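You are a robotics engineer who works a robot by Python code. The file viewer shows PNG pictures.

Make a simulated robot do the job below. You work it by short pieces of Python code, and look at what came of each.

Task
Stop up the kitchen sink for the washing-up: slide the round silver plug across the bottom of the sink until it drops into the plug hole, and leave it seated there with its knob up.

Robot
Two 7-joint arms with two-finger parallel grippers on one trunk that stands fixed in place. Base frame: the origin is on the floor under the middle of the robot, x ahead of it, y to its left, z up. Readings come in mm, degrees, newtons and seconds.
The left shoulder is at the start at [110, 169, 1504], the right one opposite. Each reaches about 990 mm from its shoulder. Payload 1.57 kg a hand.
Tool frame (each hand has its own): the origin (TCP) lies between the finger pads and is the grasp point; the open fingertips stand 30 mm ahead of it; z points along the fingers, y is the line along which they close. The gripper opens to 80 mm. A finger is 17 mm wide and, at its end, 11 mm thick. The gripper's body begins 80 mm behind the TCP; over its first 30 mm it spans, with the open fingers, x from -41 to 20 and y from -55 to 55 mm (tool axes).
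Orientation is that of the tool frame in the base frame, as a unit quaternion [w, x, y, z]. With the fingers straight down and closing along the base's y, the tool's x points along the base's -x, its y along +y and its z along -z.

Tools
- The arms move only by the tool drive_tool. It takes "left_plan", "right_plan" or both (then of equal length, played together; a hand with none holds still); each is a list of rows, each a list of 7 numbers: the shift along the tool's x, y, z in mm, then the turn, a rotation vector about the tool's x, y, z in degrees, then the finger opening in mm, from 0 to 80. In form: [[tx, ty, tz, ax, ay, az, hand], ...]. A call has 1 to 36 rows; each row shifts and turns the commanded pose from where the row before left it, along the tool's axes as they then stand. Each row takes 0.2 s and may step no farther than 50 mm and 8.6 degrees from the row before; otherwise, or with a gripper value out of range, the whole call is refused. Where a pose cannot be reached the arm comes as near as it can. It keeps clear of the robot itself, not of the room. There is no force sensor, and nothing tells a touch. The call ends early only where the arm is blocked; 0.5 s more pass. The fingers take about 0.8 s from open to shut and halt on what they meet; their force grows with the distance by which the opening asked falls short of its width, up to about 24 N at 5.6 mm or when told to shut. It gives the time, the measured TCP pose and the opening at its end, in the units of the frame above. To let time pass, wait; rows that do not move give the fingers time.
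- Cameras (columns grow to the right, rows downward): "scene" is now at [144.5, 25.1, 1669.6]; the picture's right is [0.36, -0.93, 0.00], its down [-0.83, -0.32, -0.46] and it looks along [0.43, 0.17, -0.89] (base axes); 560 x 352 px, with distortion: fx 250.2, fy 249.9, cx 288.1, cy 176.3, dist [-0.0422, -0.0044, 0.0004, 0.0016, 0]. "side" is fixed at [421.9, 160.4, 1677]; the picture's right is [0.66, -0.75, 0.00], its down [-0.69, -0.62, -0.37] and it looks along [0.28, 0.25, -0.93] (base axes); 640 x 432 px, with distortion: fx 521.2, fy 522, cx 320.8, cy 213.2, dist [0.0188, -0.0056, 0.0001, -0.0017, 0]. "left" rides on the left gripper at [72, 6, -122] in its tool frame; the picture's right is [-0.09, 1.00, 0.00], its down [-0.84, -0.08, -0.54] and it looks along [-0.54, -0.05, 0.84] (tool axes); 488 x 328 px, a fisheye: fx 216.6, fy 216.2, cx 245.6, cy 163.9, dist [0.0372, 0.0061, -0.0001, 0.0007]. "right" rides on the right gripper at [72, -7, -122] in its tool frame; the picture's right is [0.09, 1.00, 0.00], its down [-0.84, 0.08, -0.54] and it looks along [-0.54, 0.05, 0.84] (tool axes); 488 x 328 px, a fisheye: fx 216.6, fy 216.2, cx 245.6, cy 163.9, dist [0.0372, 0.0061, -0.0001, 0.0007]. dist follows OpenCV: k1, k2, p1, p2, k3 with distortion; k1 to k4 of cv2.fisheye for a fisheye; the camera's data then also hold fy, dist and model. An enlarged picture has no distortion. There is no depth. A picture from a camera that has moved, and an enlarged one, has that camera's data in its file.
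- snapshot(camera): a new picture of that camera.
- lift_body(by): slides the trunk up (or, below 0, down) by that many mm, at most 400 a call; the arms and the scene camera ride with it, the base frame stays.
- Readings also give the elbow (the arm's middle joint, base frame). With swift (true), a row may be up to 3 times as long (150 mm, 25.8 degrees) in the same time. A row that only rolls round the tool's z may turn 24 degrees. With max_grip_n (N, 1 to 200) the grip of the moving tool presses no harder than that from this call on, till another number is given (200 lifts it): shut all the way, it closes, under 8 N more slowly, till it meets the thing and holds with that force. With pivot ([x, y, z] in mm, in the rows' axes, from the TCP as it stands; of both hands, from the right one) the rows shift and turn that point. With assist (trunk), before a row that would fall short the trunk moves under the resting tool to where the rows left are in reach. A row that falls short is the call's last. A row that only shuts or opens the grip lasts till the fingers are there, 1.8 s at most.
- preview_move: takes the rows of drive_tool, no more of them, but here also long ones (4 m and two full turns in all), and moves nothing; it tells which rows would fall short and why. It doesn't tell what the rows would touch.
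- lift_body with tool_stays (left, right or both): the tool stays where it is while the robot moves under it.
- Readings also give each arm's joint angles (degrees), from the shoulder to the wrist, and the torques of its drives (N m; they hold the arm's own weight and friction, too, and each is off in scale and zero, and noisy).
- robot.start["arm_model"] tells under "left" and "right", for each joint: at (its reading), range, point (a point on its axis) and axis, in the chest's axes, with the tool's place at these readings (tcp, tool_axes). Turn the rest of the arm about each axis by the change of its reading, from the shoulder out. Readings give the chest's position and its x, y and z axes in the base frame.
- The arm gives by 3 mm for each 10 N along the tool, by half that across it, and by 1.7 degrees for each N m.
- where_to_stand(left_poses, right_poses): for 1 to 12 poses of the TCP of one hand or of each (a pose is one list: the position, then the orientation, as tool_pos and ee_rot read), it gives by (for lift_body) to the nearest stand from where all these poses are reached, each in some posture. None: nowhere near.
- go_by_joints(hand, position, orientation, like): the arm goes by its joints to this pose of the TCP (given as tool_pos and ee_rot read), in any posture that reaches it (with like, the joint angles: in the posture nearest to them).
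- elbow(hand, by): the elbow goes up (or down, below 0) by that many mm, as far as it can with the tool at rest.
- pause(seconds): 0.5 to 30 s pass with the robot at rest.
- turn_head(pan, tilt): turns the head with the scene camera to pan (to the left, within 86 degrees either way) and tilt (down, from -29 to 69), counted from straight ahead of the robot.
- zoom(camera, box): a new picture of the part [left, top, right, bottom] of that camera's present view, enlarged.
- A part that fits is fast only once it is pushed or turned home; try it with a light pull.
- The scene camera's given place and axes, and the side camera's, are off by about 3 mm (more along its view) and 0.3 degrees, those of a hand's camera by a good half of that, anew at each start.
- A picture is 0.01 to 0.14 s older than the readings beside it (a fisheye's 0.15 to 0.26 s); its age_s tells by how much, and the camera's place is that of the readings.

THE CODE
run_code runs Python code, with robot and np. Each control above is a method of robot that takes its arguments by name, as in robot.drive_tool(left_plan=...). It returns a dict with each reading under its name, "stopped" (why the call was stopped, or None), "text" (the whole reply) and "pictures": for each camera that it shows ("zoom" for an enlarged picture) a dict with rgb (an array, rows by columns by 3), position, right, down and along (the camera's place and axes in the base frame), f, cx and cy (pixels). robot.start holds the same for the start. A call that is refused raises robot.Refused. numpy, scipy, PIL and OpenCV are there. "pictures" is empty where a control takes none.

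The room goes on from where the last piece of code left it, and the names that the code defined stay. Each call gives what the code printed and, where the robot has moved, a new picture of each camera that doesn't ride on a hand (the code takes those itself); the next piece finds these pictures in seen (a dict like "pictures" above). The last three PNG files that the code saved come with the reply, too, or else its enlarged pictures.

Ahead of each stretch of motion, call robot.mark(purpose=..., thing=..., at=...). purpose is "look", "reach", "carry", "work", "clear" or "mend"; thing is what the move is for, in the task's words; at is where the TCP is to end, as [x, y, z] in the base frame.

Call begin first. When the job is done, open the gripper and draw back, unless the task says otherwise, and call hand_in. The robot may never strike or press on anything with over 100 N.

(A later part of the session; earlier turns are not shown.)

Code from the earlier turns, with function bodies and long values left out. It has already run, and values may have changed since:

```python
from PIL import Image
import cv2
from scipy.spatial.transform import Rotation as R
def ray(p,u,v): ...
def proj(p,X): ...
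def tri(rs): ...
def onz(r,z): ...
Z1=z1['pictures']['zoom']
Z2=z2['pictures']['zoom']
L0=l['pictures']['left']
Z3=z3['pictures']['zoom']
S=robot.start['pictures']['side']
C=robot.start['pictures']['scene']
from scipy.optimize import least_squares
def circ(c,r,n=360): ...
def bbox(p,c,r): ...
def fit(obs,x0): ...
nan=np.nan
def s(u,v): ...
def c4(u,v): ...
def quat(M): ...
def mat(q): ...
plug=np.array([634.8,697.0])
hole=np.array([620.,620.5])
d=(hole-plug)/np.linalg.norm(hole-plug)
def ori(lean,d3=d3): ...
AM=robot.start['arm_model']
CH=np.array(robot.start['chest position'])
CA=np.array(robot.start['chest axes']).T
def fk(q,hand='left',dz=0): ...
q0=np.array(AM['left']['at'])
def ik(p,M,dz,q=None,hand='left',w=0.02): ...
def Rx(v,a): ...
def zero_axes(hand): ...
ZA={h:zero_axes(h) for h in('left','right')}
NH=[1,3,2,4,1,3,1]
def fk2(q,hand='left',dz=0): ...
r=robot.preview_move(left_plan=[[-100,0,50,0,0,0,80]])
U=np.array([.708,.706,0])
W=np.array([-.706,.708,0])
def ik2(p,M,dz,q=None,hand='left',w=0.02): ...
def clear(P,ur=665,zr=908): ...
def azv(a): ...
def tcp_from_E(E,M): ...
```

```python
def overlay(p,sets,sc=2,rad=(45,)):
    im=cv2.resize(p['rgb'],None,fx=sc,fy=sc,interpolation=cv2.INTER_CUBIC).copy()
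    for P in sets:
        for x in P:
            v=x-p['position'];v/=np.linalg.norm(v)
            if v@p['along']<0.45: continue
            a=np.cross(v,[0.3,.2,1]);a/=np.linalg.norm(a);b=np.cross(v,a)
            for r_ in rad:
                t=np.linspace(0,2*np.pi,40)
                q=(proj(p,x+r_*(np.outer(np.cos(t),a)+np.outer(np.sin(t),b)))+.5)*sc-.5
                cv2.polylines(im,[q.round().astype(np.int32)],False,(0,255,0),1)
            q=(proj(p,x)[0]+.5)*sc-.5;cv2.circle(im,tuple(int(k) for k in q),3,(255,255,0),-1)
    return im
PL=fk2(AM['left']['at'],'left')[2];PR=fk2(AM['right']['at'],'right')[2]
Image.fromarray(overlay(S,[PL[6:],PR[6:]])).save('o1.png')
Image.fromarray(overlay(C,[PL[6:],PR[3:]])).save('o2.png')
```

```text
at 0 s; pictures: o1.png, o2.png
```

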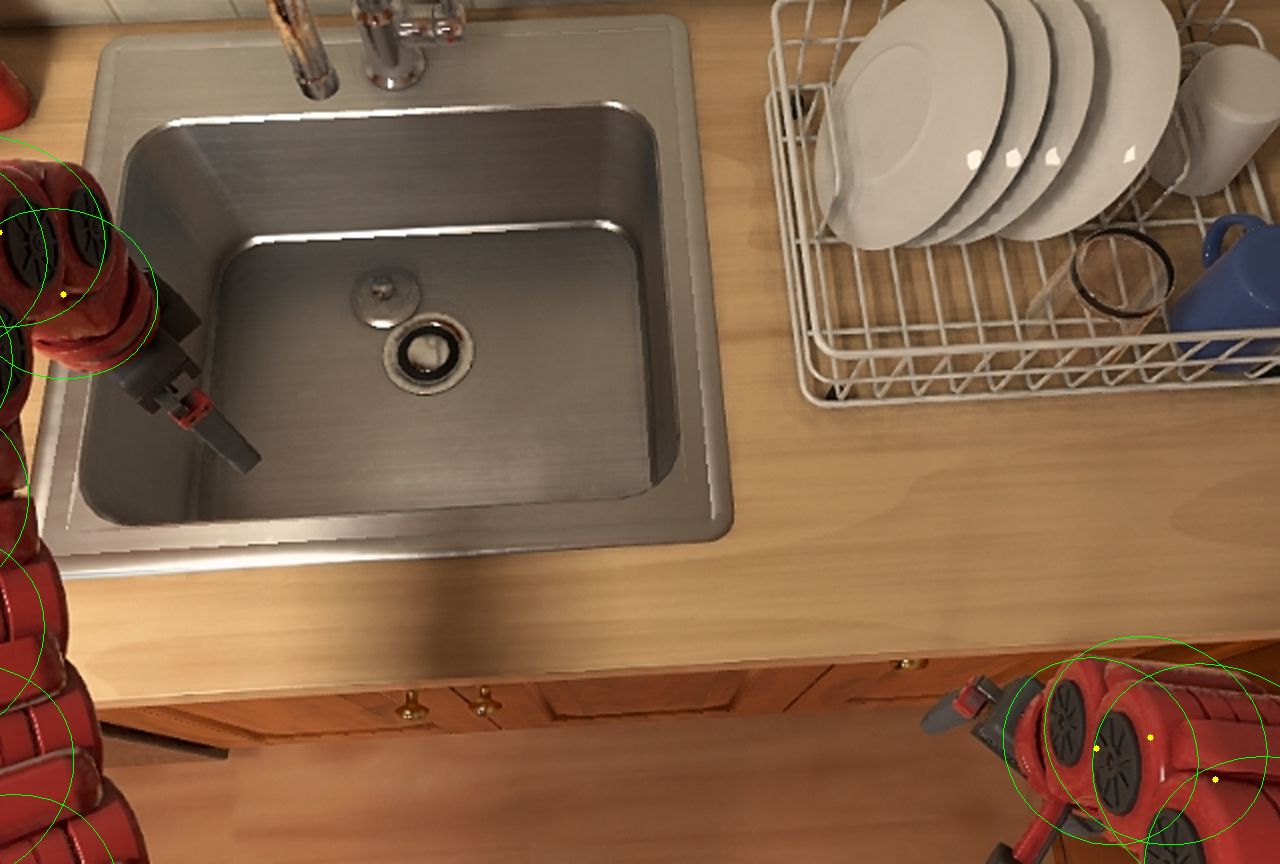

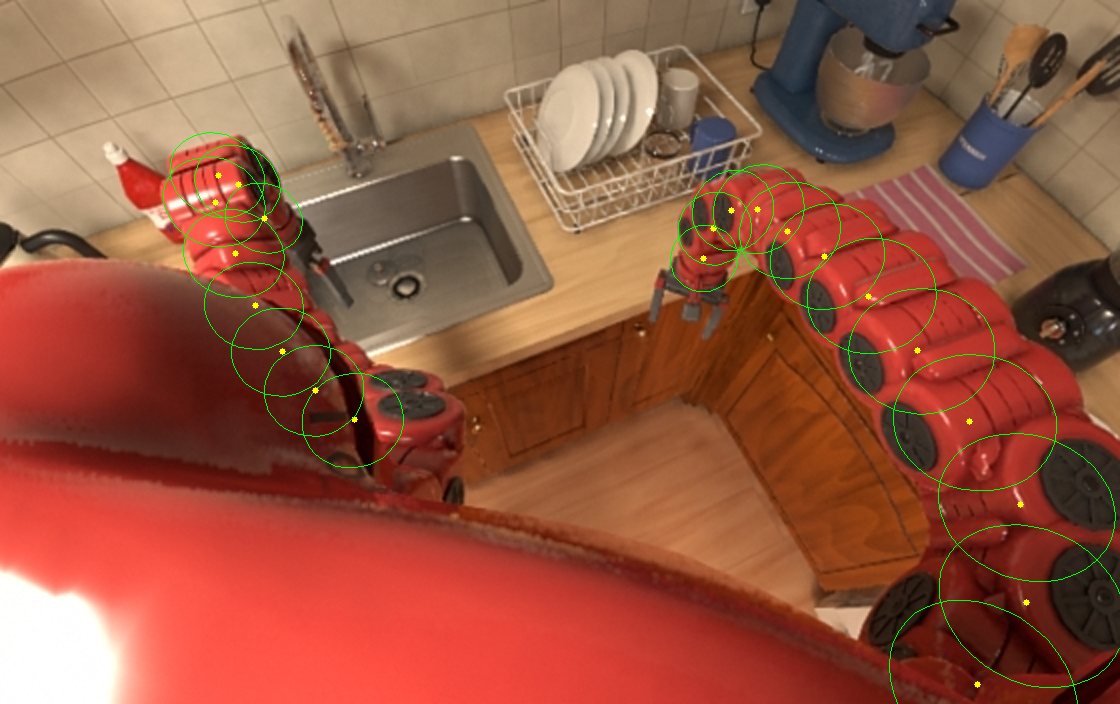

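```python
from scipy.spatial.transform import Slerp
def uw(u,w,z): return u*U+w*W+np.array([0,0,z])
def rows_from(poses,p0,M0,g):
    rows=[];p,M=np.array(p0,float),M0
    for k,(p1,M1) in enumerate(poses):
        t=M.T@(p1-p);a=np.degrees(R.from_matrix(M.T@M1).as_rotvec())
        rows.append([float(x) for x in np.r_[t,a,g[k] if hasattr(g,'__len__') else g]]);p,M=p1,M1
    return rows
def ease(n): 
    t=np.arange(1,n+1)/n;return 0.5*t+0.5*(3*t*t-2*t**3)
def seg(p0,M0,p1,M1,n):
    sl=Slerp([0,1],R.from_matrix([M0,M1]))
    return [(p0+(p1-p0)*t,sl(min(t,1)).as_matrix()) for t in ease(n)]
def sim(poses,q,dz,hand='left',show=True):
    for p,M in poses:
        q,e=ik2(p,M,dz,q,hand,w=0.05);P=fk2(q,hand,dz)[2]
        if show: print(q.round(),round(e,1),'clr',round(clear(P)),'elbow',P[9].round())
    return q
p0=np.array(robot.start['left_tool_pos']);M0=mat(robot.start['left_ee_rot'])
DZ=-275
MA=ori(30,azv(240));EA=uw(850,65,1090);pA=tcp_from_E(EA,MA)
print('pA',pA)
posesA=seg(p0,M0,pA,MA,11)
q=sim(posesA,q0,0)
print('after ride',round(clear(fk2(q,dz=DZ)[2])))
MB=ori(38,azv(240));EB=np.r_[plug-azv(240)[:2]*21,750];pB=tcp_from_E(EB,MB)
q=sim(seg(pA+[0,0,DZ],MA,pB+[0,0,18],MB,5)+[(pB,MB)],q,DZ)
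print('push')
MC=ori(22,azv(245));pC=tcp_from_E(np.r_[hole-azv(245)[:2]*12,750],MC)
q=sim(seg(pB,MB,pC,MC,6),q,DZ)
print('right')
qr=np.array(AM['right']['at'])
for dz in (-70,-140,-210,-275,-300):
    qr,e=ik2(np.array(robot.start['right_tool_pos']),mat(robot.start['right_ee_rot']),dz,qr,'right',w=.05);print(dz,qr.round(),round(e,1),fk2(qr,'right',dz)[2][9].round())
rowsA=rows_from(posesA,p0,M0,list(np.linspace(80,13,12)[1:]))
print(np.round(rowsA,1));print(robot.preview_move(left_plan=rowsA)['text'])
```

```text
pA [ 552.09060797  639.50461894 1120.23076211]
[ 12.  15.  35.  14.  48. -39. -42.] 0.0 clr 281 elbow [ 289.  435. 1246.]
[ 10.  15.  35.  14.  49. -38. -38.] 0.0 clr 288 elbow [ 291.  433. 1250.]
[  9.  16.  36.  14.  49. -37. -33.] 0.0 clr 297 elbow [ 294.  431. 1255.]
[  8.  16.  36.  14.  49. -36. -26.] 0.0 clr 307 elbow [ 297.  429. 1258.]
[  8.  16.  36.  14.  48. -36. -19.] 0.0 clr 316 elbow [ 301.  427. 1261.]
[  7.  16.  36.  14.  47. -35. -12.] 0.0 clr 326 elbow [ 308.  424. 1263.]
[  5.  17.  36.  14.  44. -34.  -5.] 0.0 clr 335 elbow [ 317.  418. 1266.]
[  3.  17.  36.  13.  40. -33.   1.] 0.0 clr 343 elbow [ 327.  412. 1270.]
[  1.  18.  36.  13.  36. -32.   6.] 0.0 clr 350 elbow [ 339.  405. 1273.]
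[ -1.  18.  35.  12.  32. -31.  10.] 0.0 clr 353 elbow [ 350.  398. 1276.]
[ -2.  19.  35.  12.  28. -30.  13.] 0.0 clr 355 elbow [ 359.  394. 1279.]
after ride 90
[ -0.  20.  32.  11.  23. -29.  12.] 0.0 clr 87 elbow [ 373.  393. 1002.]
[  3.  22.  28.   9.  15. -26.  10.] 0.0 clr 88 elbow [ 393.  395. 1004.]
[  8.  25.  23.   6.   6. -22.  10.] 0.0 clr 98 elbow [ 413.  401. 1011.]
[ 16.  27.  17.   3.  -2. -19.  12.] 0.0 clr 113 elbow [ 427.  413. 1021.]
[ 27.  28.  10.   1.  -9. -17.  18.] 0.1 clr 115 elbow [ 432.  428. 1027.]
[ 31.  28.   7.  -0. -11. -16.  21.] 0.1 clr 103 elbow [ 429.  433. 1018.]
push
[ 28.  29.   8.  -1. -11. -15.  21.] 0.0 clr 113 elbow [ 435.  429. 1031.]
[ 26.  30.  10.  -3. -12. -16.  22.] 0.0 clr 125 elbow [ 440.  425. 1046.]
[ 25.  31.  10.  -4. -12. -16.  23.] 0.0 clr 136 elbow [ 444.  421. 1059.]
[ 24.  32.  10.  -4. -12. -17.  24.] 0.0 clr 145 elbow [ 448.  418. 1069.]
[ 23.  32.  10.  -5. -12. -18.  25.] 0.0 clr 152 elbow [ 450.  415. 1076.]
[ 23.  32.  10.  -5. -12. -19.  26.] 0.0 clr 156 elbow [ 452.  413. 1080.]
right
-70 [ 30.  34. -35.  -4.  13. -26.  37.] 0.0 [ 466.  -91. 1296.]
-140 [ 33.  37. -36.  -2.  20. -30.  38.] 2.2 [ 463.  -97. 1267.]
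-210 [ 35.  37. -35.   2.  20. -35.  40.] 0.0 [ 461. -109. 1222.]
-275 [ 32.  37. -32.   5.  22. -39.  41.] 4.6 [ 464. -113. 1183.]
-300 [ 35.  37. -33.   6.  24. -39.  42.] 18.6 [ 460. -125. 1162.]
[[ -7.3   3.7  -5.5  -0.9  -1.6  -3.3  73.9]
 [-10.4   4.6  -7.1  -1.2  -2.1  -4.5  67.8]
 [-13.3   4.6  -7.9  -1.5  -2.5  -5.5  61.7]
 [-15.7   4.   -8.1  -1.6  -2.9  -6.1  55.6]
 [-17.5   2.6  -7.6  -1.8  -3.   -6.5  49.5]
 [-18.4   0.8  -6.8  -1.8  -3.1  -6.6  43.5]
 [-18.4  -1.1  -5.7  -1.8  -3.   -6.5  37.4]
 [-17.3  -2.8  -4.5  -1.6  -2.9  -6.1  31.3]
 [-15.3  -4.1  -3.3  -1.5  -2.5  -5.5  25.2]
 [-12.4  -4.5  -2.3  -1.2  -2.1  -4.5  19.1]
 [ -8.9  -4.   -1.4  -0.9  -1.6  -3.3  13. ]]
every row is in reach
at 0 s; pictures: scene, side
```

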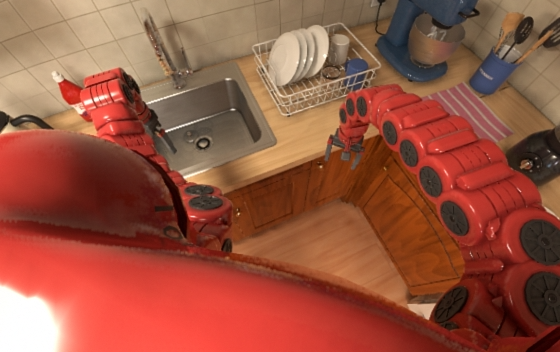

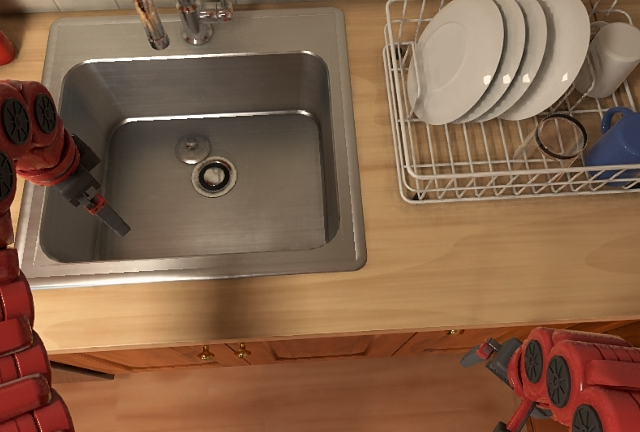

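```python
EA=uw(842,65,1090);pA=tcp_from_E(EA,MA)
posesA=seg(p0,M0,pA,MA,10)
rowsA=rows_from(posesA,p0,M0,list(np.linspace(80,13,11)[1:]))
pr=np.array(robot.start['right_tool_pos']);Mr=mat(robot.start['right_ee_rot'])
rowsR=rows_from(seg(pr,Mr,pr-50*U,Mr,10),pr,Mr,80)
pv=robot.preview_move(left_plan=rowsA,right_plan=rowsR)['text'];print(pv)
def state(r):
    global cur
    cur=r;print(r['text'])
    dz=r['chest position'][2]-CH[2]
    a,B,P=fk2(r['left_joint angles'],dz=dz)
    M=mat(r['left_ee_rot']);p=np.array(r['left_tool_pos'])
    print('E',(p+30*M[:,2]+8.5*M[:,0]).round(1),'lean',np.degrees(np.arccos(-M[2,2])).round(1),'clr',round(clear(P)),'fk err',(a-p).round(1))
    return p,M,dz
if pv.startswith('every'):
    robot.mark(purpose='reach',thing='round silver plug',at=[float(x) for x in pA])
    r=robot.drive_tool(left_plan=rowsA,right_plan=rowsR)
    p,M,dz=state(r)
    print('clr after ride',clear(fk2(r['left_joint angles'],dz=DZ)[2]))
```

```text
right hand would fall short: row 9 (row 9: joint 2, 3 at its end (1 is at the shoulder); short by 6.0 mm and 0.0 degrees; another posture of the arm reaches the last pose; with assist the robot looks for a place from which the rows are in reach)
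at 0 s; pictures: scene, side
```

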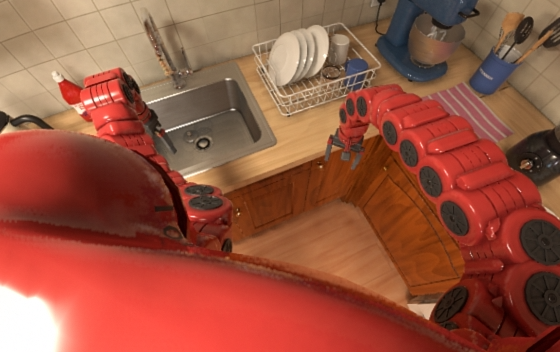

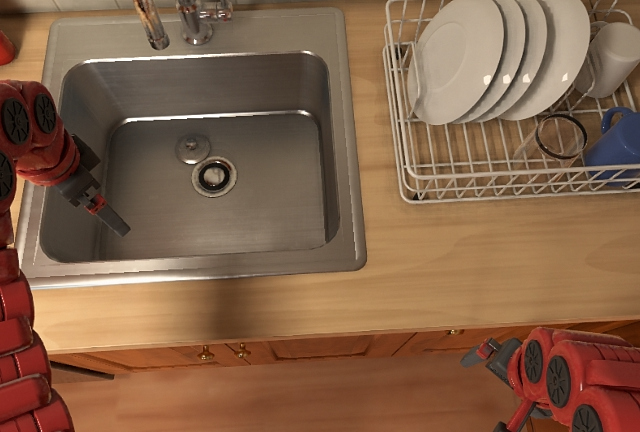

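```python
rowsR=rows_from(seg(pr,Mr,pr+[5,-70,0],Mr,10),pr,Mr,80)
pv=robot.preview_move(left_plan=rowsA,right_plan=rowsR)['text'];print(pv)
if pv.startswith('every'):
    robot.mark(purpose='reach',thing='round silver plug',at=[float(x) for x in pA])
    r=robot.drive_tool(left_plan=rowsA,right_plan=rowsR)
    p,M,dz=state(r)
    print('clr after ride',clear(fk2(r['left_joint angles'],dz=DZ)[2]))
    LA=robot.snapshot(camera='left')['pictures']['left']
    Image.fromarray(LA['rgb']).resize((976,656),Image.LANCZOS).save('l.png')
```

```text
every row is in reach
time_s: 3.3
left_tool_pos: [545.0, 632.6, 1122.6]
left_ee_rot: [0.226, -0.482, 0.836, 0.13]
left_opening: 12.9
left_joint angles: [9.9, 16.9, 30.7, 17.2, 31.6, -33.2, 20.9]
left_joint torques: [0.35, 10.2, 4.57, 3.66, -0.27, 0.68, 0.03]
left_elbow: [336.9, 412.1, 1259.6]
right_tool_pos: [612.7, -52.8, 971.7]
right_ee_rot: [-0.001, 0.0, 1.0, -0.002]
right_opening: 79.8
right_joint angles: [33.7, 34.0, -34.3, -8.6, 12.8, -20.2, 28.1]
right_joint torques: [-0.75, 9.87, 1.74, 2.86, -0.02, 0.17, 0.01]
right_elbow: [474.8, -124.4, 1340.1]
left joints allow a turn about the tool's z of: [190.0, -150.0]
right joints allow a turn about the tool's z of: [150.0, -200.0]
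trunk travel left (down, up): [-817.0, 73.0]
chest position: [3.4, 1.9, 1421.0]
chest axes: [[1.0, 0.0, -0.0028], [0.0, 1.0, -0.0009], [0.0028, 0.0009, 1.0]]
head pan, tilt: [21.1, 62.2]
E [ 548.9  639.3 1092.4] lean 30.2 clr 337 fk err [-0.5 -1.1  6.1]
clr after ride 71.53580995020606
at 3 s; pictures: scene, side, l.png
```

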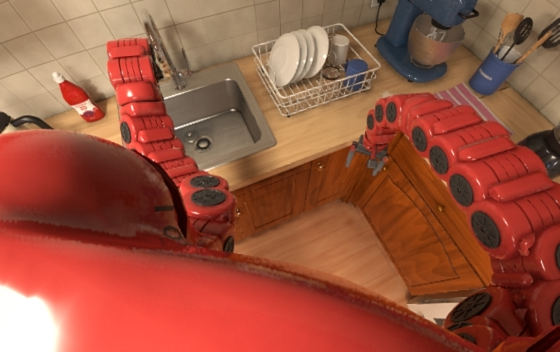

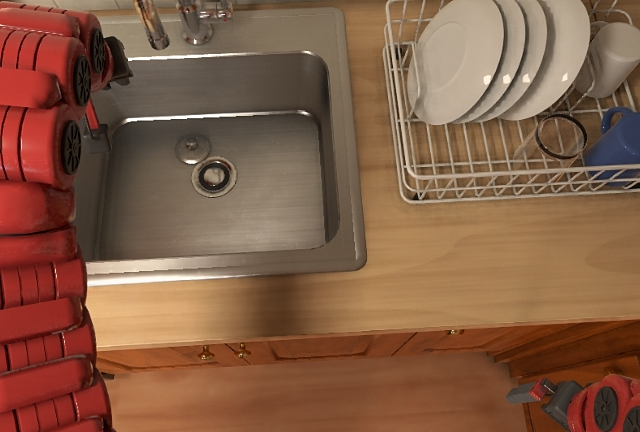

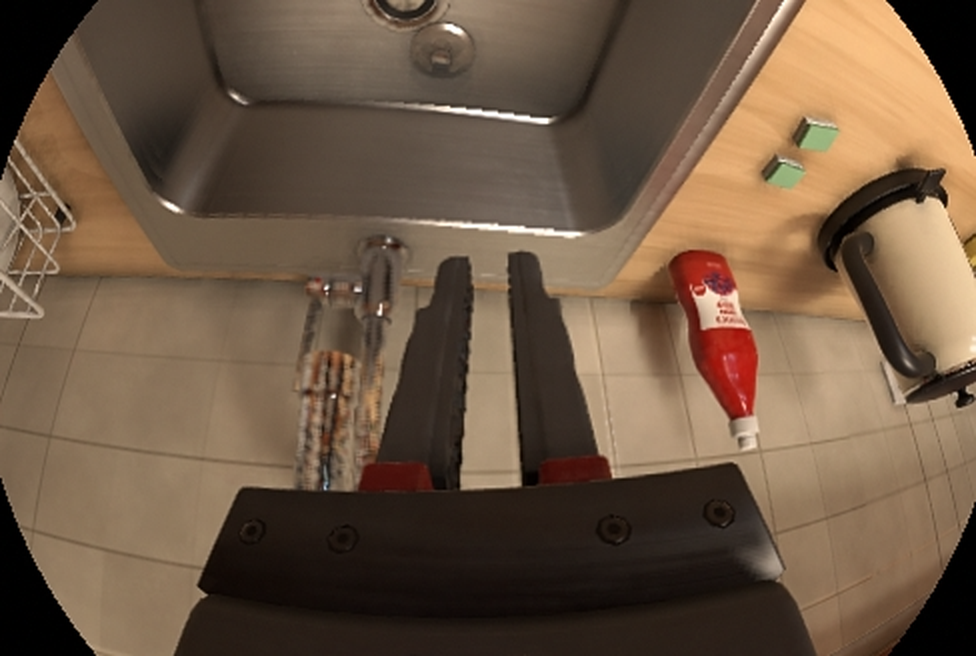

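```python
qn=np.array(cur['left_joint angles'])
for DZ_ in (-245,-260,-275):
    print('DZ',DZ_,'clr',round(clear(fk2(qn,dz=DZ_)[2])))
    for az in (235,240,245):
        out=[]
        for lean in (37,38,39,40,41,42):
            Mb=ori(lean,azv(az));pb=tcp_from_E(np.r_[plug-azv(az)[:2]*22,750],Mb)
            q,e=ik2(pb+[0,0,4],Mb,DZ_,[38,24,3,3,0,-20,20]);out.append((lean,round(e,1),round(clear(fk2(q,dz=DZ_)[2]))))
        print('  ',az,out)
zz=robot.zoom(camera='left',box=[180,0,260,55])['pictures']['zoom'];ZLA=zz
print({a:(b if a!='rgb' else b.shape) for a,b in zz.items()})
```

```text
DZ -245 clr 99
   235 [(37, np.float64(2.8), 115), (38, np.float64(0.6), 113), (39, np.float64(0.0), 102), (40, np.float64(0.0), 93), (41, np.float64(0.0), 85), (42, np.float64(0.0), 78)]
   240 [(37, np.float64(5.0), 115), (38, np.float64(2.9), 113), (39, np.float64(0.8), 111), (40, np.float64(0.0), 101), (41, np.float64(0.0), 93), (42, np.float64(0.0), 85)]
   245 [(37, np.float64(7.9), 114), (38, np.float64(6.0), 112), (39, np.float64(4.1), 110), (40, np.float64(2.2), 107), (41, np.float64(0.4), 105), (42, np.float64(0.0), 95)]
DZ -260 clr 85
   235 [(37, np.float64(0.2), 114), (38, np.float64(0.0), 100), (39, np.float64(0.0), 91), (40, np.float64(0.0), 81), (41, np.float64(0.0), 73), (42, np.float64(0.0), 66)]
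   240 [(37, np.float64(2.3), 114), (38, np.float64(0.2), 111), (39, np.float64(0.0), 99), (40, np.float64(0.0), 90), (41, np.float64(0.0), 82), (42, np.float64(0.0), 74)]
   245 [(37, np.float64(5.3), 113), (38, np.float64(3.3), 111), (39, np.float64(1.4), 109), (40, np.float64(0.0), 101), (41, np.float64(0.0), 92), (42, np.float64(0.0), 85)]
DZ -275 clr 72
   235 [(37, np.float64(0.0), 99), (38, np.float64(0.0), 87), (39, np.float64(0.0), 77), (40, np.float64(0.0), 69), (41, np.float64(0.0), 61), (42, np.float64(0.0), 54)]
   240 [(37, np.float64(0.1), 111), (38, np.float64(0.0), 98), (39, np.float64(0.0), 87), (40, np.float64(0.0), 78), (41, np.float64(0.0), 69), (42, np.float64(0.0), 62)]
   245 [(37, np.float64(3.0), 111), (38, np.float64(1.0), 109), (39, np.float64(0.0), 100), (40, np.float64(0.0), 90), (41, np.float64(0.0), 82), (42, np.float64(0.0), 74)]
{'position': array([ 478.1,  529.1, 1190.2]), 'right': array([-0.8217,  0.568 ,  0.0465]), 'down': array([0.2938, 0.3522, 0.8886]), 'along': array([ 0.4883,  0.7439, -0.4562]), 'f': 1062.9, 'cx': 402.4, 'cy': 1037.3, 'age_s': 0.186, 'rgb': (488, 488, 3)}
at 3 s; pictures: 046_zoom.png
```

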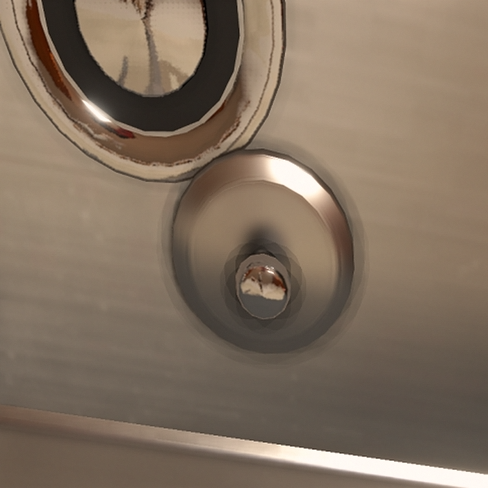

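```python
robot.mark(purpose='reach',thing='round silver plug',at=[float(p[0]),float(p[1]),float(p[2]-262)])
r=robot.lift_body(by=-262)
p,M,dz=state(r)
import time;time.sleep(0.5)
LB=robot.snapshot(camera='left')['pictures']['left']
Image.fromarray(LB['rgb']).resize((976,656),Image.LANCZOS).save('l.png')
c=proj(LB,[[634.8,697,748],[620,620.5,738]]);print(c)
u,v=c[0]
ZB=robot.zoom(camera='left',box=[int(u-48),int(v-48),int(u+48),int(v+48)])['pictures']['zoom']
Image.fromarray(ZB['rgb']).resize((976,976),Image.LANCZOS).save('zb.png')
print({a:(b if a!='rgb' else b.shape) for a,b in ZB.items()})
```

```text
time_s: 7.0
left_tool_pos: [545.0, 631.4, 857.8]
left_ee_rot: [0.225, -0.482, 0.837, 0.13]
left_opening: 12.9
left_joint angles: [9.1, 17.0, 31.1, 16.9, 31.7, -33.2, 20.6]
left_joint torques: [0.37, 9.61, 4.89, 2.98, -0.21, 0.77, 0.01]
left_elbow: [337.3, 412.5, 1002.3]
right_tool_pos: [614.0, -53.9, 710.6]
right_ee_rot: [-0.001, 0.0, 1.0, -0.002]
right_opening: 79.8
right_joint angles: [34.4, 34.0, -34.6, -8.4, 12.8, -20.5, 28.2]
right_joint torques: [-0.76, 9.63, 2.03, 2.83, 0.0, 0.07, -0.01]
right_elbow: [474.2, -128.0, 1078.8]
trunk travel left (down, up): [-555.0, 335.0]
chest position: [3.4, 1.0, 1156.7]
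chest axes: [[1.0, 0.0, -0.003], [0.0, 1.0, -0.001], [0.003, 0.001, 1.0]]
head pan, tilt: [21.1, 62.2]
E [548.8 638.1 827.6] lean 30.1 clr 86 fk err [-1.4 -0.2  5.9]
[[214.75674535 122.86510336]
 [180.48212685  78.95546644]]
{'position': array([478.5, 528.6, 928.5]), 'right': array([-0.8223,  0.5672,  0.045 ]), 'down': array([0.293 , 0.3543, 0.888 ]), 'along': array([ 0.4878,  0.7434, -0.4576]), 'f': 1000.7, 'cx': 406.2, 'cy': 458.2, 'age_s': 0.211, 'rgb': (488, 488, 3)}
at 7 s; pictures: scene, side, l.png, zb.png
```

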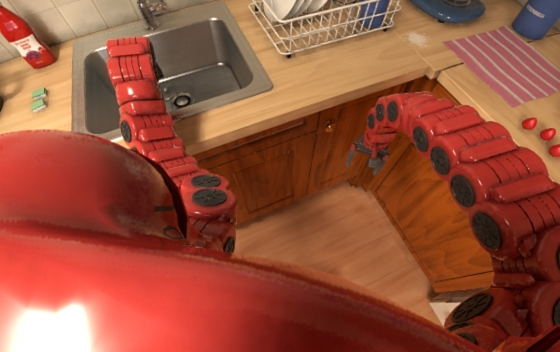

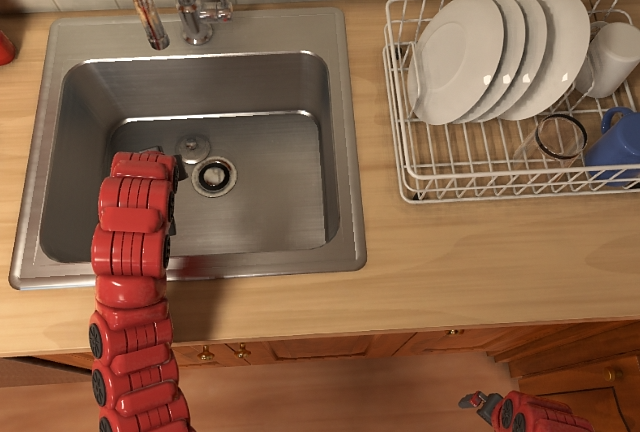

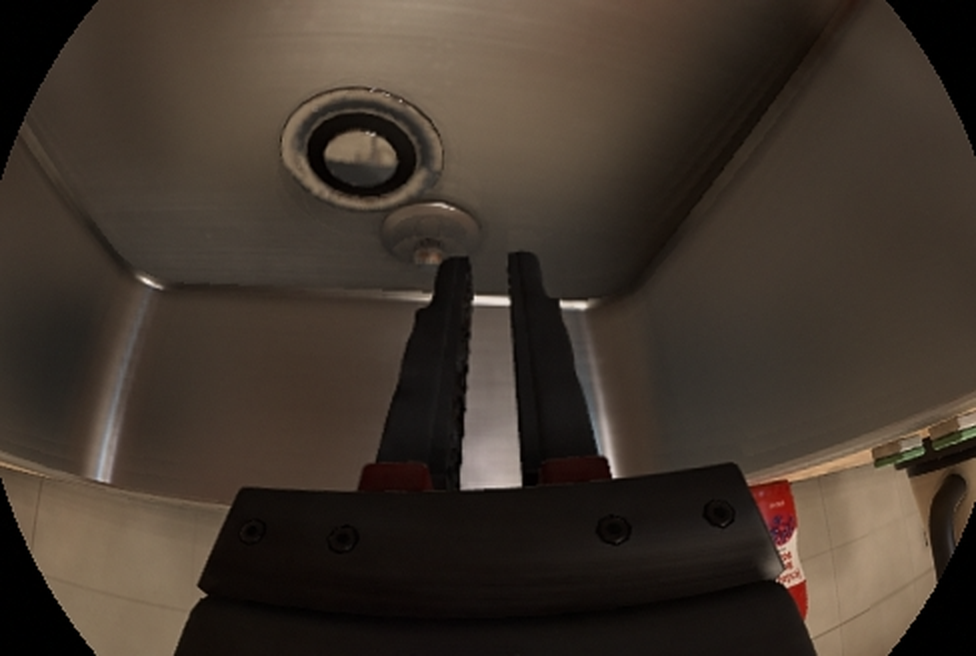

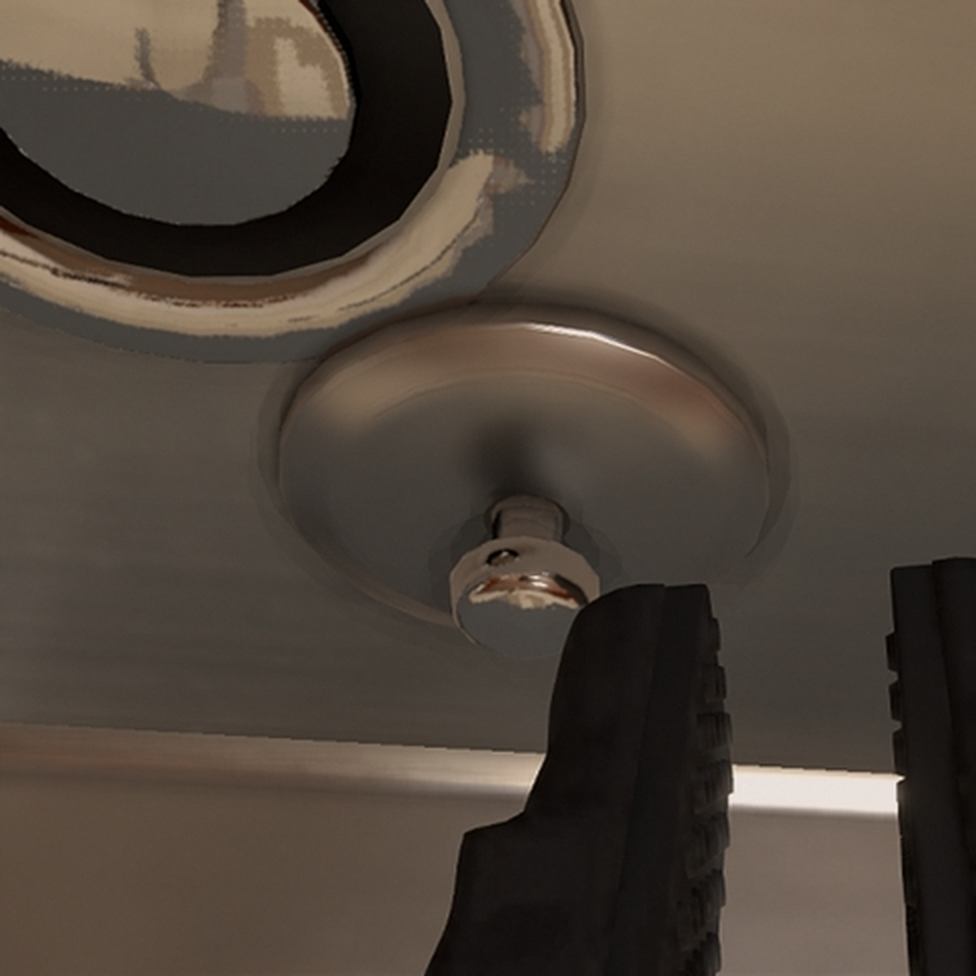

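```python
def h(b): return [x/2-.25 for x in b]
ZH=robot.zoom(camera='left',box=[132,30,228,126])['pictures']['zoom']
Image.fromarray(ZH['rgb']).resize((976,976),Image.LANCZOS).save('zh.png')
print('disc',fit([(Z1,[157,319,68,212]),(ZLA,[173,354,149,352]),(ZB,h([279,770,318,nan])),(Z3,[248,nan,nan,336])],[630,690,735,35]))
print('disc hand only',fit([(ZLA,[173,354,149,352]),(ZB,h([279,770,318,nan])),(Z3,[248,nan,nan,336])],[630,690,735,35]))
print('knob top',fit([(Z1,[204,250,94,136]),(ZLA,[241,288,264,319]),(ZB,h([455,597,572,660]))],[630,690,755,10]))
print('knob top hand',fit([(ZLA,[241,288,264,319]),(ZB,h([455,597,572,660]))],[630,690,755,10]))
for nm,uv,r_ in (('head lower near edge',(525,536),10.3),('stem base near edge',(527,496),5.5),('disc near rim',(520,318),34),('disc flat near edge',(520,366),27),('disc foot',(515,303),34)):
    o,dd=ray(ZB,*h(uv));t=(np.linalg.norm(plug-o[:2])-r_)/np.linalg.norm(dd[:2]);print(nm,(o+t*dd).round(1))
def tool(p,M,x): return p+M@np.array(x,float)
print('tips',(proj(ZB,[tool(p,M,[8.5,y,30]) for y in (-7.5,7.5)])*2+.5).round(),'seen (710,585),(891,567)')
im=cv2.resize(ZB['rgb'],None,fx=2,fy=2,interpolation=cv2.INTER_CUBIC);im=np.clip(im*1.8,0,255).astype(np.uint8)
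for y in(-6.45,6.45):
    q=proj(ZB,[tool(p,M,[8.5,y,-10]),tool(p,M,[8.5,y,30]),tool(p,M,[-8.5,y,30]),tool(p,M,[-8.5,y,-10])])*2+.5
    cv2.polylines(im,[q.round().astype(np.int32)],False,(0,255,0),1)
Image.fromarray(im).save('zb.png')
```

```text
disc (array([632.2, 694.9, 743.5,  34.1]), array([-4.1, -2.5,  4.2,  4.1, -3.3, -2.1,  5.8,  3. , -0.1, -0.9, -1.3,
       -2.9, -1.6]))
disc hand only (array([630.2, 693.5, 745.9,  33.8]), array([-1.8, -0.7,  2.5,  0.2,  1.4,  1.3,  0.2, -4.3, -2. ]))
knob top (array([632.2, 695. , 764.9,   9.5]), array([-4.5, -4.2,  3.6,  2.1, -5.7, -1.1,  2.8,  3. , -0.2, -1.3,  0.2,
       -2.7]))
knob top hand (array([630.3, 693.8, 766.8,   9.3]), array([-3.9,  0.4, -0.1, -0.1,  2. ,  0.7,  1.6, -1.6]))
head lower near edge [627.6 689.6 757. ]
stem base near edge [630.8 693.2 746.2]
disc near rim [612.5 671.3 740.6]
disc flat near edge [617.1 676.5 742.2]
disc foot [613.  670.8 738.1]
tips [[717. 551.]
 [902. 535.]] seen (710,585),(891,567)
at 7 s; pictures: zh.png, zb.png
```

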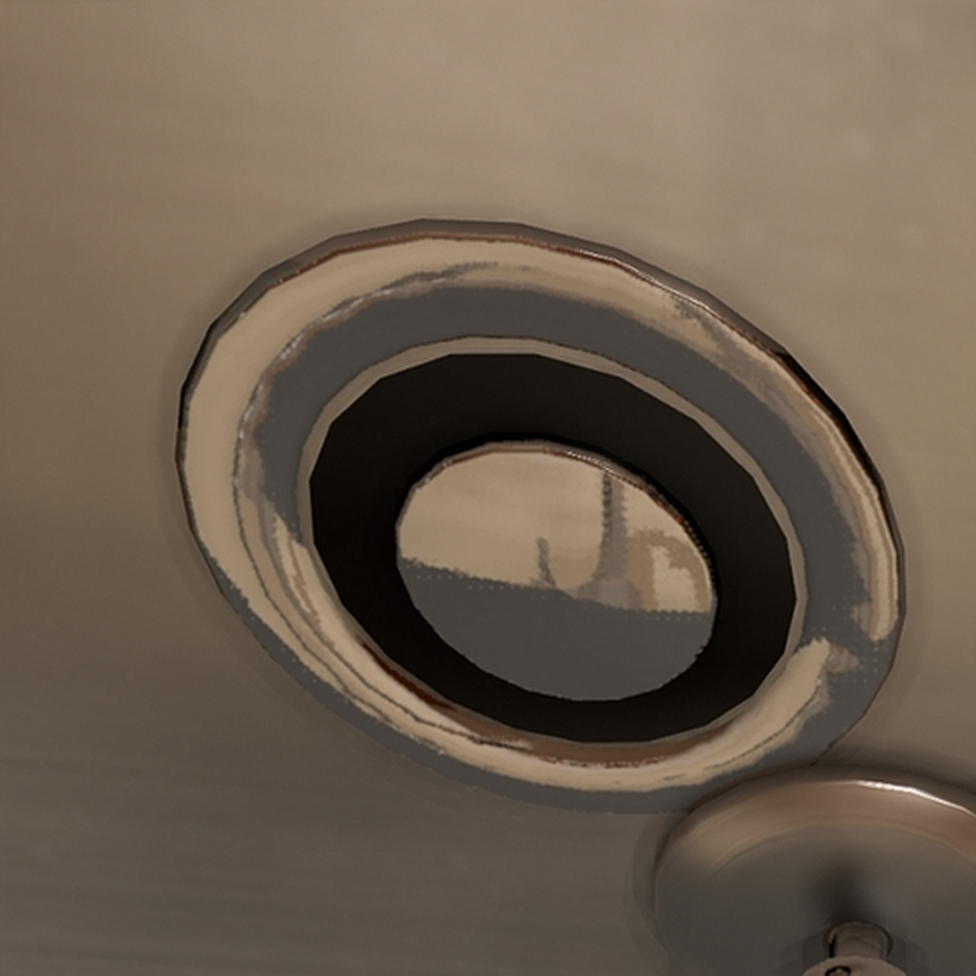

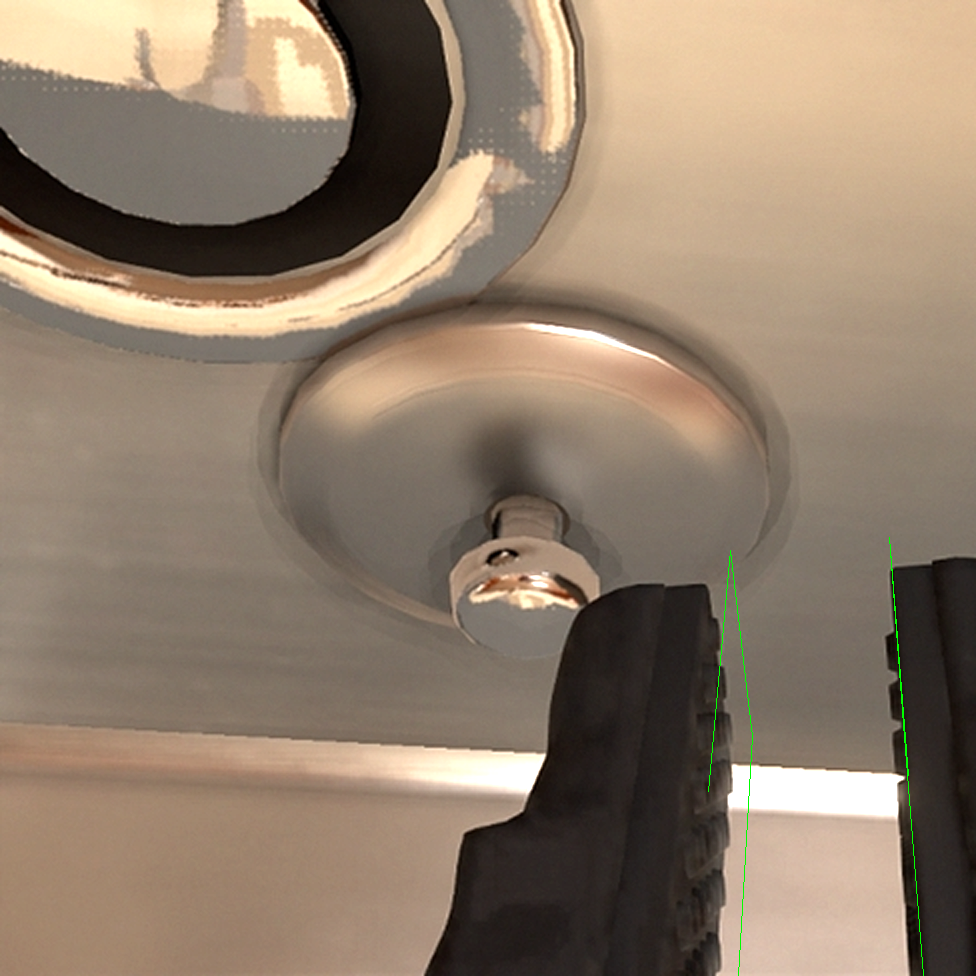

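```python
def camtool(pic,p,M):
    return (M.T@(pic['position']-p)).round(1),(M.T@np.c_[pic['right'],pic['down'],pic['along']]).T.round(4).tolist()
print(camtool(L0,p0,M0));print(camtool(LB,p,M));print(camtool(LA,np.array([545.0,632.6,1122.6]),mat([0.226,-0.482,0.836,0.13])))
SC=robot.zoom(camera='scene',box=[160,82,205,118])['pictures']['zoom']
Image.fromarray(SC['rgb']).save('sc.png')
def pert(pic,e):
    B=np.c_[pic['right'],pic['down'],pic['along']];o=dict(pic)
    B2=B@R.from_rotvec(np.radians(e[3:])).as_matrix()
    o['position']=pic['position']+B@e[:3];o['right'],o['down'],o['along']=B2.T;return o
OBS=[('side',Z1,'fl',[229,451,174,374]),('scene',Z2,'fl',[235,376,145,259]),('hand',Z3,'fl',[45,255,162,339]),('hand',ZH,'fl',h([176,906,218,813])),('hand',ZLA,'fl',[nan,287,nan,183]),
('side',Z1,'disc',[157,319,68,212]),('scene',Z2,'disc',[164,267,107,190]),('hand',ZLA,'disc',[173,354,149,352]),('hand',ZB,'disc',h([279,770,316,nan])),('hand',Z3,'disc',[248,nan,nan,336]),
('side',Z1,'knob',[204,250,94,136]),('hand',ZLA,'knob',[240,289,263,319]),('hand',ZB,'knob',h([453,599,570,660])),
('side',Z1,'in',[290,388,227,316]),('hand',Z3,'in',[104,197,218,298]),('hand',ZH,'in',h([396,718,441,701])),
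('side',Z1,'bl',[264,415,205,342]),('hand',Z3,'bl',[79,222,194,314]),('hand',ZH,'bl',h([310,796,353,744]))]
def bundle(OBS):
    pics=[]
    for o in OBS:
        k=tuple(o[1]['position'])
        if o[0]=='hand' and k not in pics: pics.append(k)
    def f(x):
        G={'fl':([x[0],x[1],x[2]],x[3]),'disc':([x[4],x[5],x[6]],x[7]),'knob':([x[4],x[5],x[8]],x[9]),'in':([x[0],x[1],x[10]],x[11]),'bl':([x[0],x[1],x[12]],x[13])}
        E={'side':x[14:20],'scene':x[20:26],'hand':x[26:32]};N=x[32:].reshape(-1,6);res=[]
        for c,pic,g,b in OBS:
            e=E[c]+(N[pics.index(tuple(pic['position']))] if c=='hand' else 0)
            d_=(bbox(pert(pic,e),*G[g])-np.array(b,float))/1.2;res+=list(d_[~np.isnan(d_)])
        sg=np.array([2,2,3.5,.2,.2,.2])
        return np.r_[res,x[14:20]/sg,x[20:26]/sg,x[26:32]/(sg*.6),(N/[.6,.6,.6,.1,.1,.1]).ravel()]
    x0=np.r_[620,620,738,45,633,695,742,34,762,10,741,20,739,31,np.zeros(18+6*len(pics))]
    s_=least_squares(f,x0);sd=np.sqrt(np.diag(np.linalg.inv(s_.jac.T@s_.jac)))
    print('flange',s_.x[:4].round(1),'disc',s_.x[4:8].round(1),'knob',s_.x[8:10].round(1),'inner,black',s_.x[10:14].round(1));print('sd',sd[:10].round(1),'hand err',s_.x[26:32].round(2),'chi',np.sqrt(np.mean(s_.fun**2)).round(2))
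    return s_.x
X=bundle(OBS)
```

```text
(array([  71.2,    6.1, -119. ]), [[-0.0909, 0.9959, -0.0015], [-0.836, -0.0771, -0.5432], [-0.5412, -0.0482, 0.8396]])
(array([  70.3,    6. , -122.5]), [[-0.0897, 0.9959, 0.0008], [-0.8379, -0.075, -0.5406], [-0.5384, -0.0493, 0.8413]])
(array([  72.3,    6. , -120.4]), [[-0.0926, 0.9957, -0.0005], [-0.838, -0.0782, -0.54], [-0.5378, -0.0495, 0.8416]])
flange [616.7 618.4 742.5  45.5] disc [630.9 693.2 745.4  33.8] knob [766.6   9.6] inner,black [744.6  20.3 742.9  30.7]
sd [1.1 1.3 2.  0.2 1.1 1.4 2.  0.2 1.9 0.1] hand err [-0.64 -0.03  0.92  0.05 -0.03 -0.01] chi 0.54
at 7 s; pictures: sc.png
```

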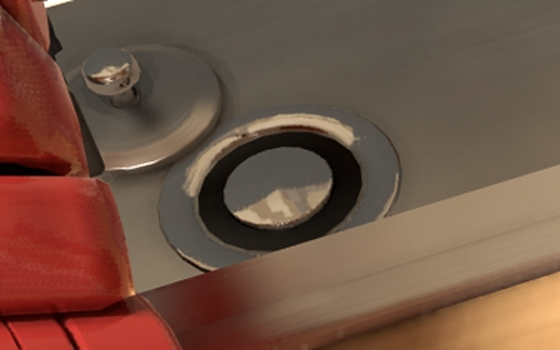

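```python
def enh(im,g=0.7,sc=2):
    im=cv2.resize(im,None,fx=sc,fy=sc,interpolation=cv2.INTER_CUBIC).astype(float)
    lo,hi=np.percentile(im,[0.5,99.5]);return (np.clip((im-lo)/(hi-lo),0,1)**g*255).astype(np.uint8)
a=robot.zoom(camera='left',box=[170,78,226,134])['pictures']['zoom']
Image.fromarray(enh(a['rgb'])).save('a.png')
b=robot.zoom(camera='side',box=[170,115,270,215])['pictures']['zoom']
Image.fromarray(enh(b['rgb'],1.0)).save('b.png')
print('scene new',fit([(SC,[160,402,104,nan]),(ZH,h([176,906,218,813]))],[620,620,740,45]))
```

```text
scene new (array([617.5, 618.9, 741. ,  46. ]), array([-1.7,  0.6,  0.1, -0.2, -0.6,  0.4, -1. ]))
at 7 s; pictures: a.png, b.png
```

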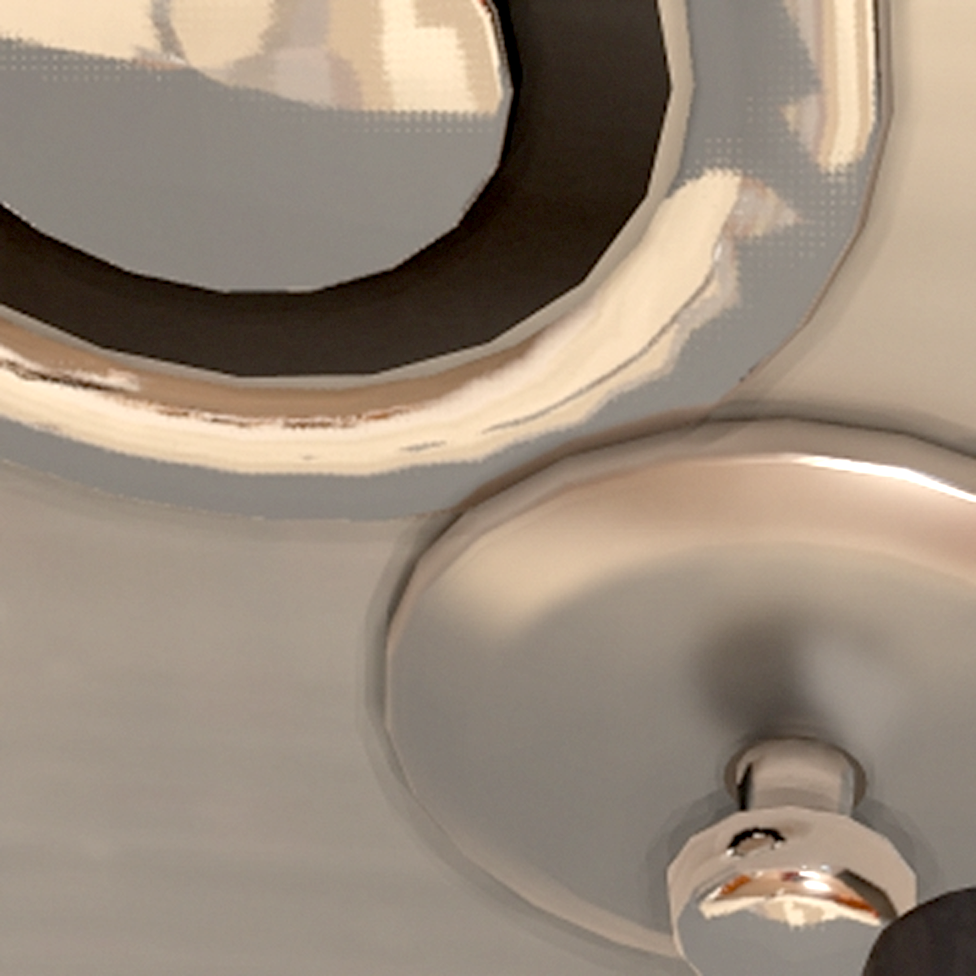

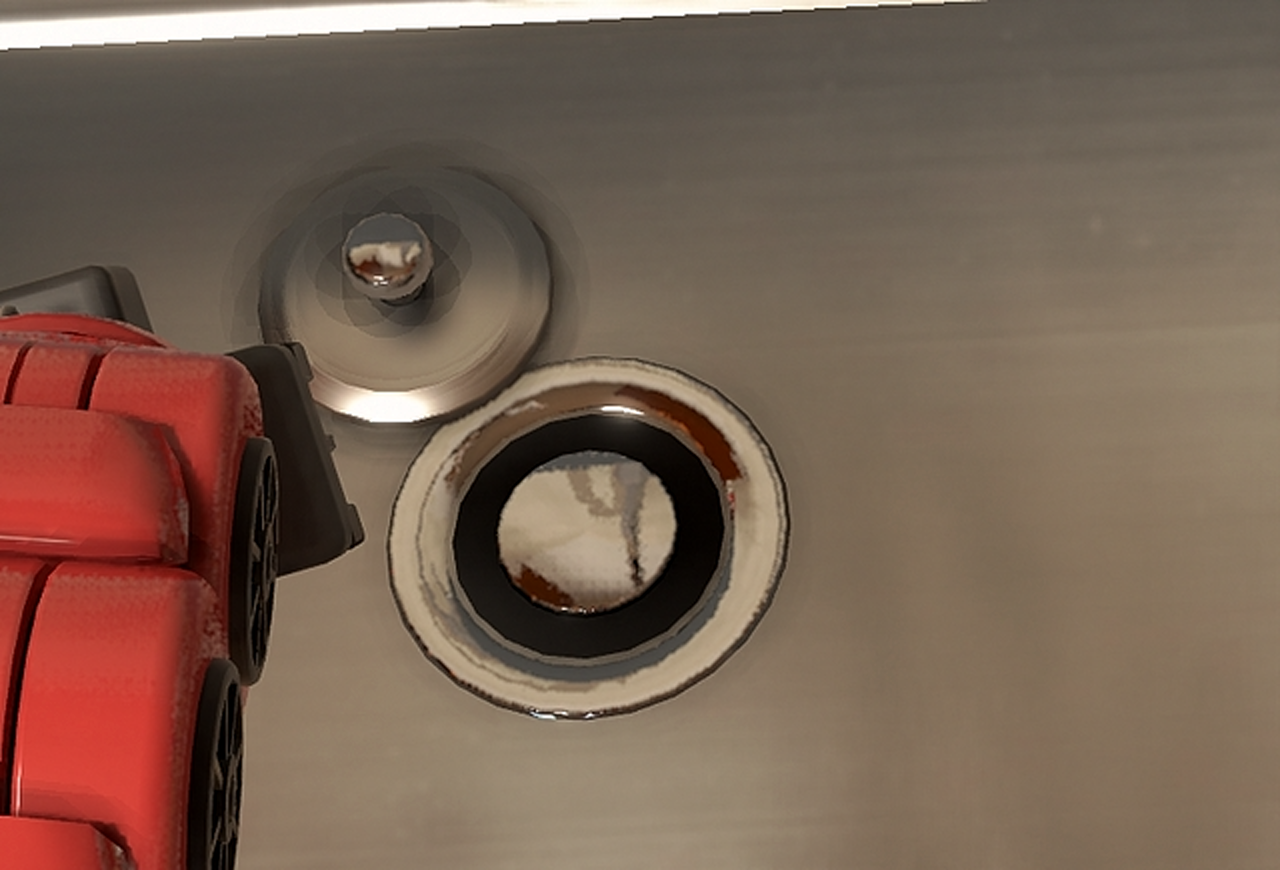

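```python
plug=np.array([631.2,693.5]);hole=np.array([617.0,618.7])
def Eof(p,M): return p+30*M[:,2]+8.5*M[:,0]
pc,Mc=pA+[0,0,-262],MA   # commanded pose
print('commanded',pc.round(1),'read',p)
pc=(pc+p)/2
def pathB(az,lean,back=22,zE=755.5,n=9):
    Mb=ori(lean,azv(az));E1=np.r_[plug-azv(az)[:2]*back,zE];E0=Eof(pc,Mc);Ec=np.r_[E1[:2],812]
    sl=Slerp([0,1],R.from_matrix([Mc,Mb]));out=[]
    for t in ease(n):
        t=min(t,1);E=(1-t)**2*E0+2*t*(1-t)*Ec+t*t*E1;Mt=sl(min(1,t*1.15)).as_matrix();out.append((tcp_from_E(E,Mt),Mt))
    return out
for az,lean in ((240,35),(240,36),(240,37),(243,37),(243,38),(245,38),(245,39)):
    ps=pathB(az,lean);q=np.array(cur['left_joint angles']);cl=[]
    for a,B in ps:
        q,e=ik2(a+[0,0,5],B,dz,q,w=.05);cl.append(round(clear(fk2(q,dz=dz)[2])))
    print(az,lean,q.round(),round(e,1),cl,robot.preview_move(left_plan=rows_from(ps,pc,Mc,13))['text'])
```

```text
commanded [546.4 633.9 858.2] read [545.  631.4 857.8]
240 35 [ 42.  28.  -0.  -1. -14. -16.  24.] 2.2 [87, 93, 105, 122, 138, 144, 138, 131, 124] left hand would fall short: row 9 (row 9: the arm can't take that pose from this posture; short by 8.0 mm and 0.0 degrees; the last pose is in reach with the trunk moved by -50.0 mm; with assist the robot looks for a place from which the rows are in reach)
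240 36 [ 39.  28.   2.  -0. -13. -16.  23.] 0.2 [87, 92, 103, 119, 133, 140, 133, 127, 122] every row is in reach
240 37 [ 31.  28.   7.  -0. -11. -16.  20.] 0.0 [87, 92, 102, 116, 129, 135, 129, 122, 117] every row is in reach
243 37 [ 36.  28.   3.  -0. -16. -16.  28.] 0.1 [87, 92, 102, 117, 131, 137, 130, 123, 118] every row is in reach
243 38 [ 30.  27.   7.   0. -14. -16.  26.] 0.0 [87, 91, 101, 114, 127, 132, 125, 118, 113] every row is in reach
245 38 [ 33.  28.   5.  -0. -17. -16.  31.] 0.1 [87, 92, 101, 116, 129, 133, 126, 119, 115] every row is in reach
245 39 [ 28.  27.   8.   0. -16. -16.  29.] 0.0 [87, 91, 100, 113, 124, 129, 122, 114, 110] every row is in reach
at 7 s; pictures: scene, side
```

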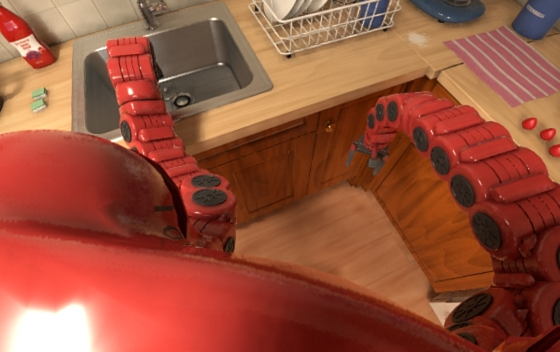

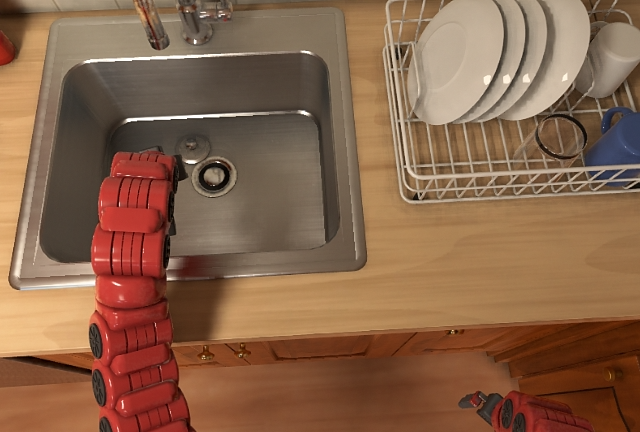

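```python
ps=pathB(245,39)
robot.mark(purpose='reach',thing='round silver plug',at=[float(x) for x in ps[-1][0]])
r=robot.drive_tool(left_plan=rows_from(ps,pc,Mc,13))
pc,Mc=ps[-1];print('cmd',pc.round(1),Eof(pc,Mc).round(1))
p,M,dz=state(r)
def look(c,half=50,name='zc.png'):
    Lp=robot.snapshot(camera='left')['pictures']['left']
    Image.fromarray(Lp['rgb']).resize((976,656),Image.LANCZOS).save('l.png')
    u,v=proj(Lp,c)[0]
    Z=robot.zoom(camera='left',box=[int(u-half),int(v-half),int(u+half),int(v+half)])['pictures']['zoom']
    Image.fromarray(enh(Z['rgb'],0.75)).save(name);return Lp,Z
LC,ZC=look([*plug,750],60)
```

```text
cmd [635.3 702.3 784.2] [640.5 713.4 755.5]
time_s: 9.2
left_tool_pos: [635.4, 702.7, 785.6]
left_ee_rot: [0.281, -0.507, 0.795, 0.179]
left_opening: 12.9
left_joint angles: [26.5, 27.1, 9.0, 0.5, -14.5, -15.9, 28.0]
left_joint torques: [0.1, 13.99, 0.97, 4.38, -0.37, 0.86, 0.03]
left_elbow: [433.8, 420.6, 1020.3]
right_tool_pos: [613.2, -52.2, 710.3]
right_ee_rot: [-0.001, 0.0, 1.0, -0.002]
right_opening: 79.8
right_joint angles: [34.3, 34.0, -34.6, -8.4, 12.7, -20.5, 28.3]
right_joint torques: [-0.59, 9.24, 2.11, 2.26, 0.03, 0.05, 0.06]
right_elbow: [474.2, -128.0, 1078.8]
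left joints allow a turn about the tool's z of: [210.0, -140.0]
trunk travel left (down, up): [-555.0, 335.0]
chest position: [3.8, 1.2, 1156.6]
chest axes: [[1.0, -0.0001, -0.0033], [0.0001, 1.0, -0.0011], [0.0033, 0.0011, 1.0]]
head pan, tilt: [21.1, 62.2]
E [640.6 713.8 756.9] lean 38.9 clr 110 fk err [-1.  -0.4  4.9]
at 9 s; pictures: scene, side, l.png, zc.png
```

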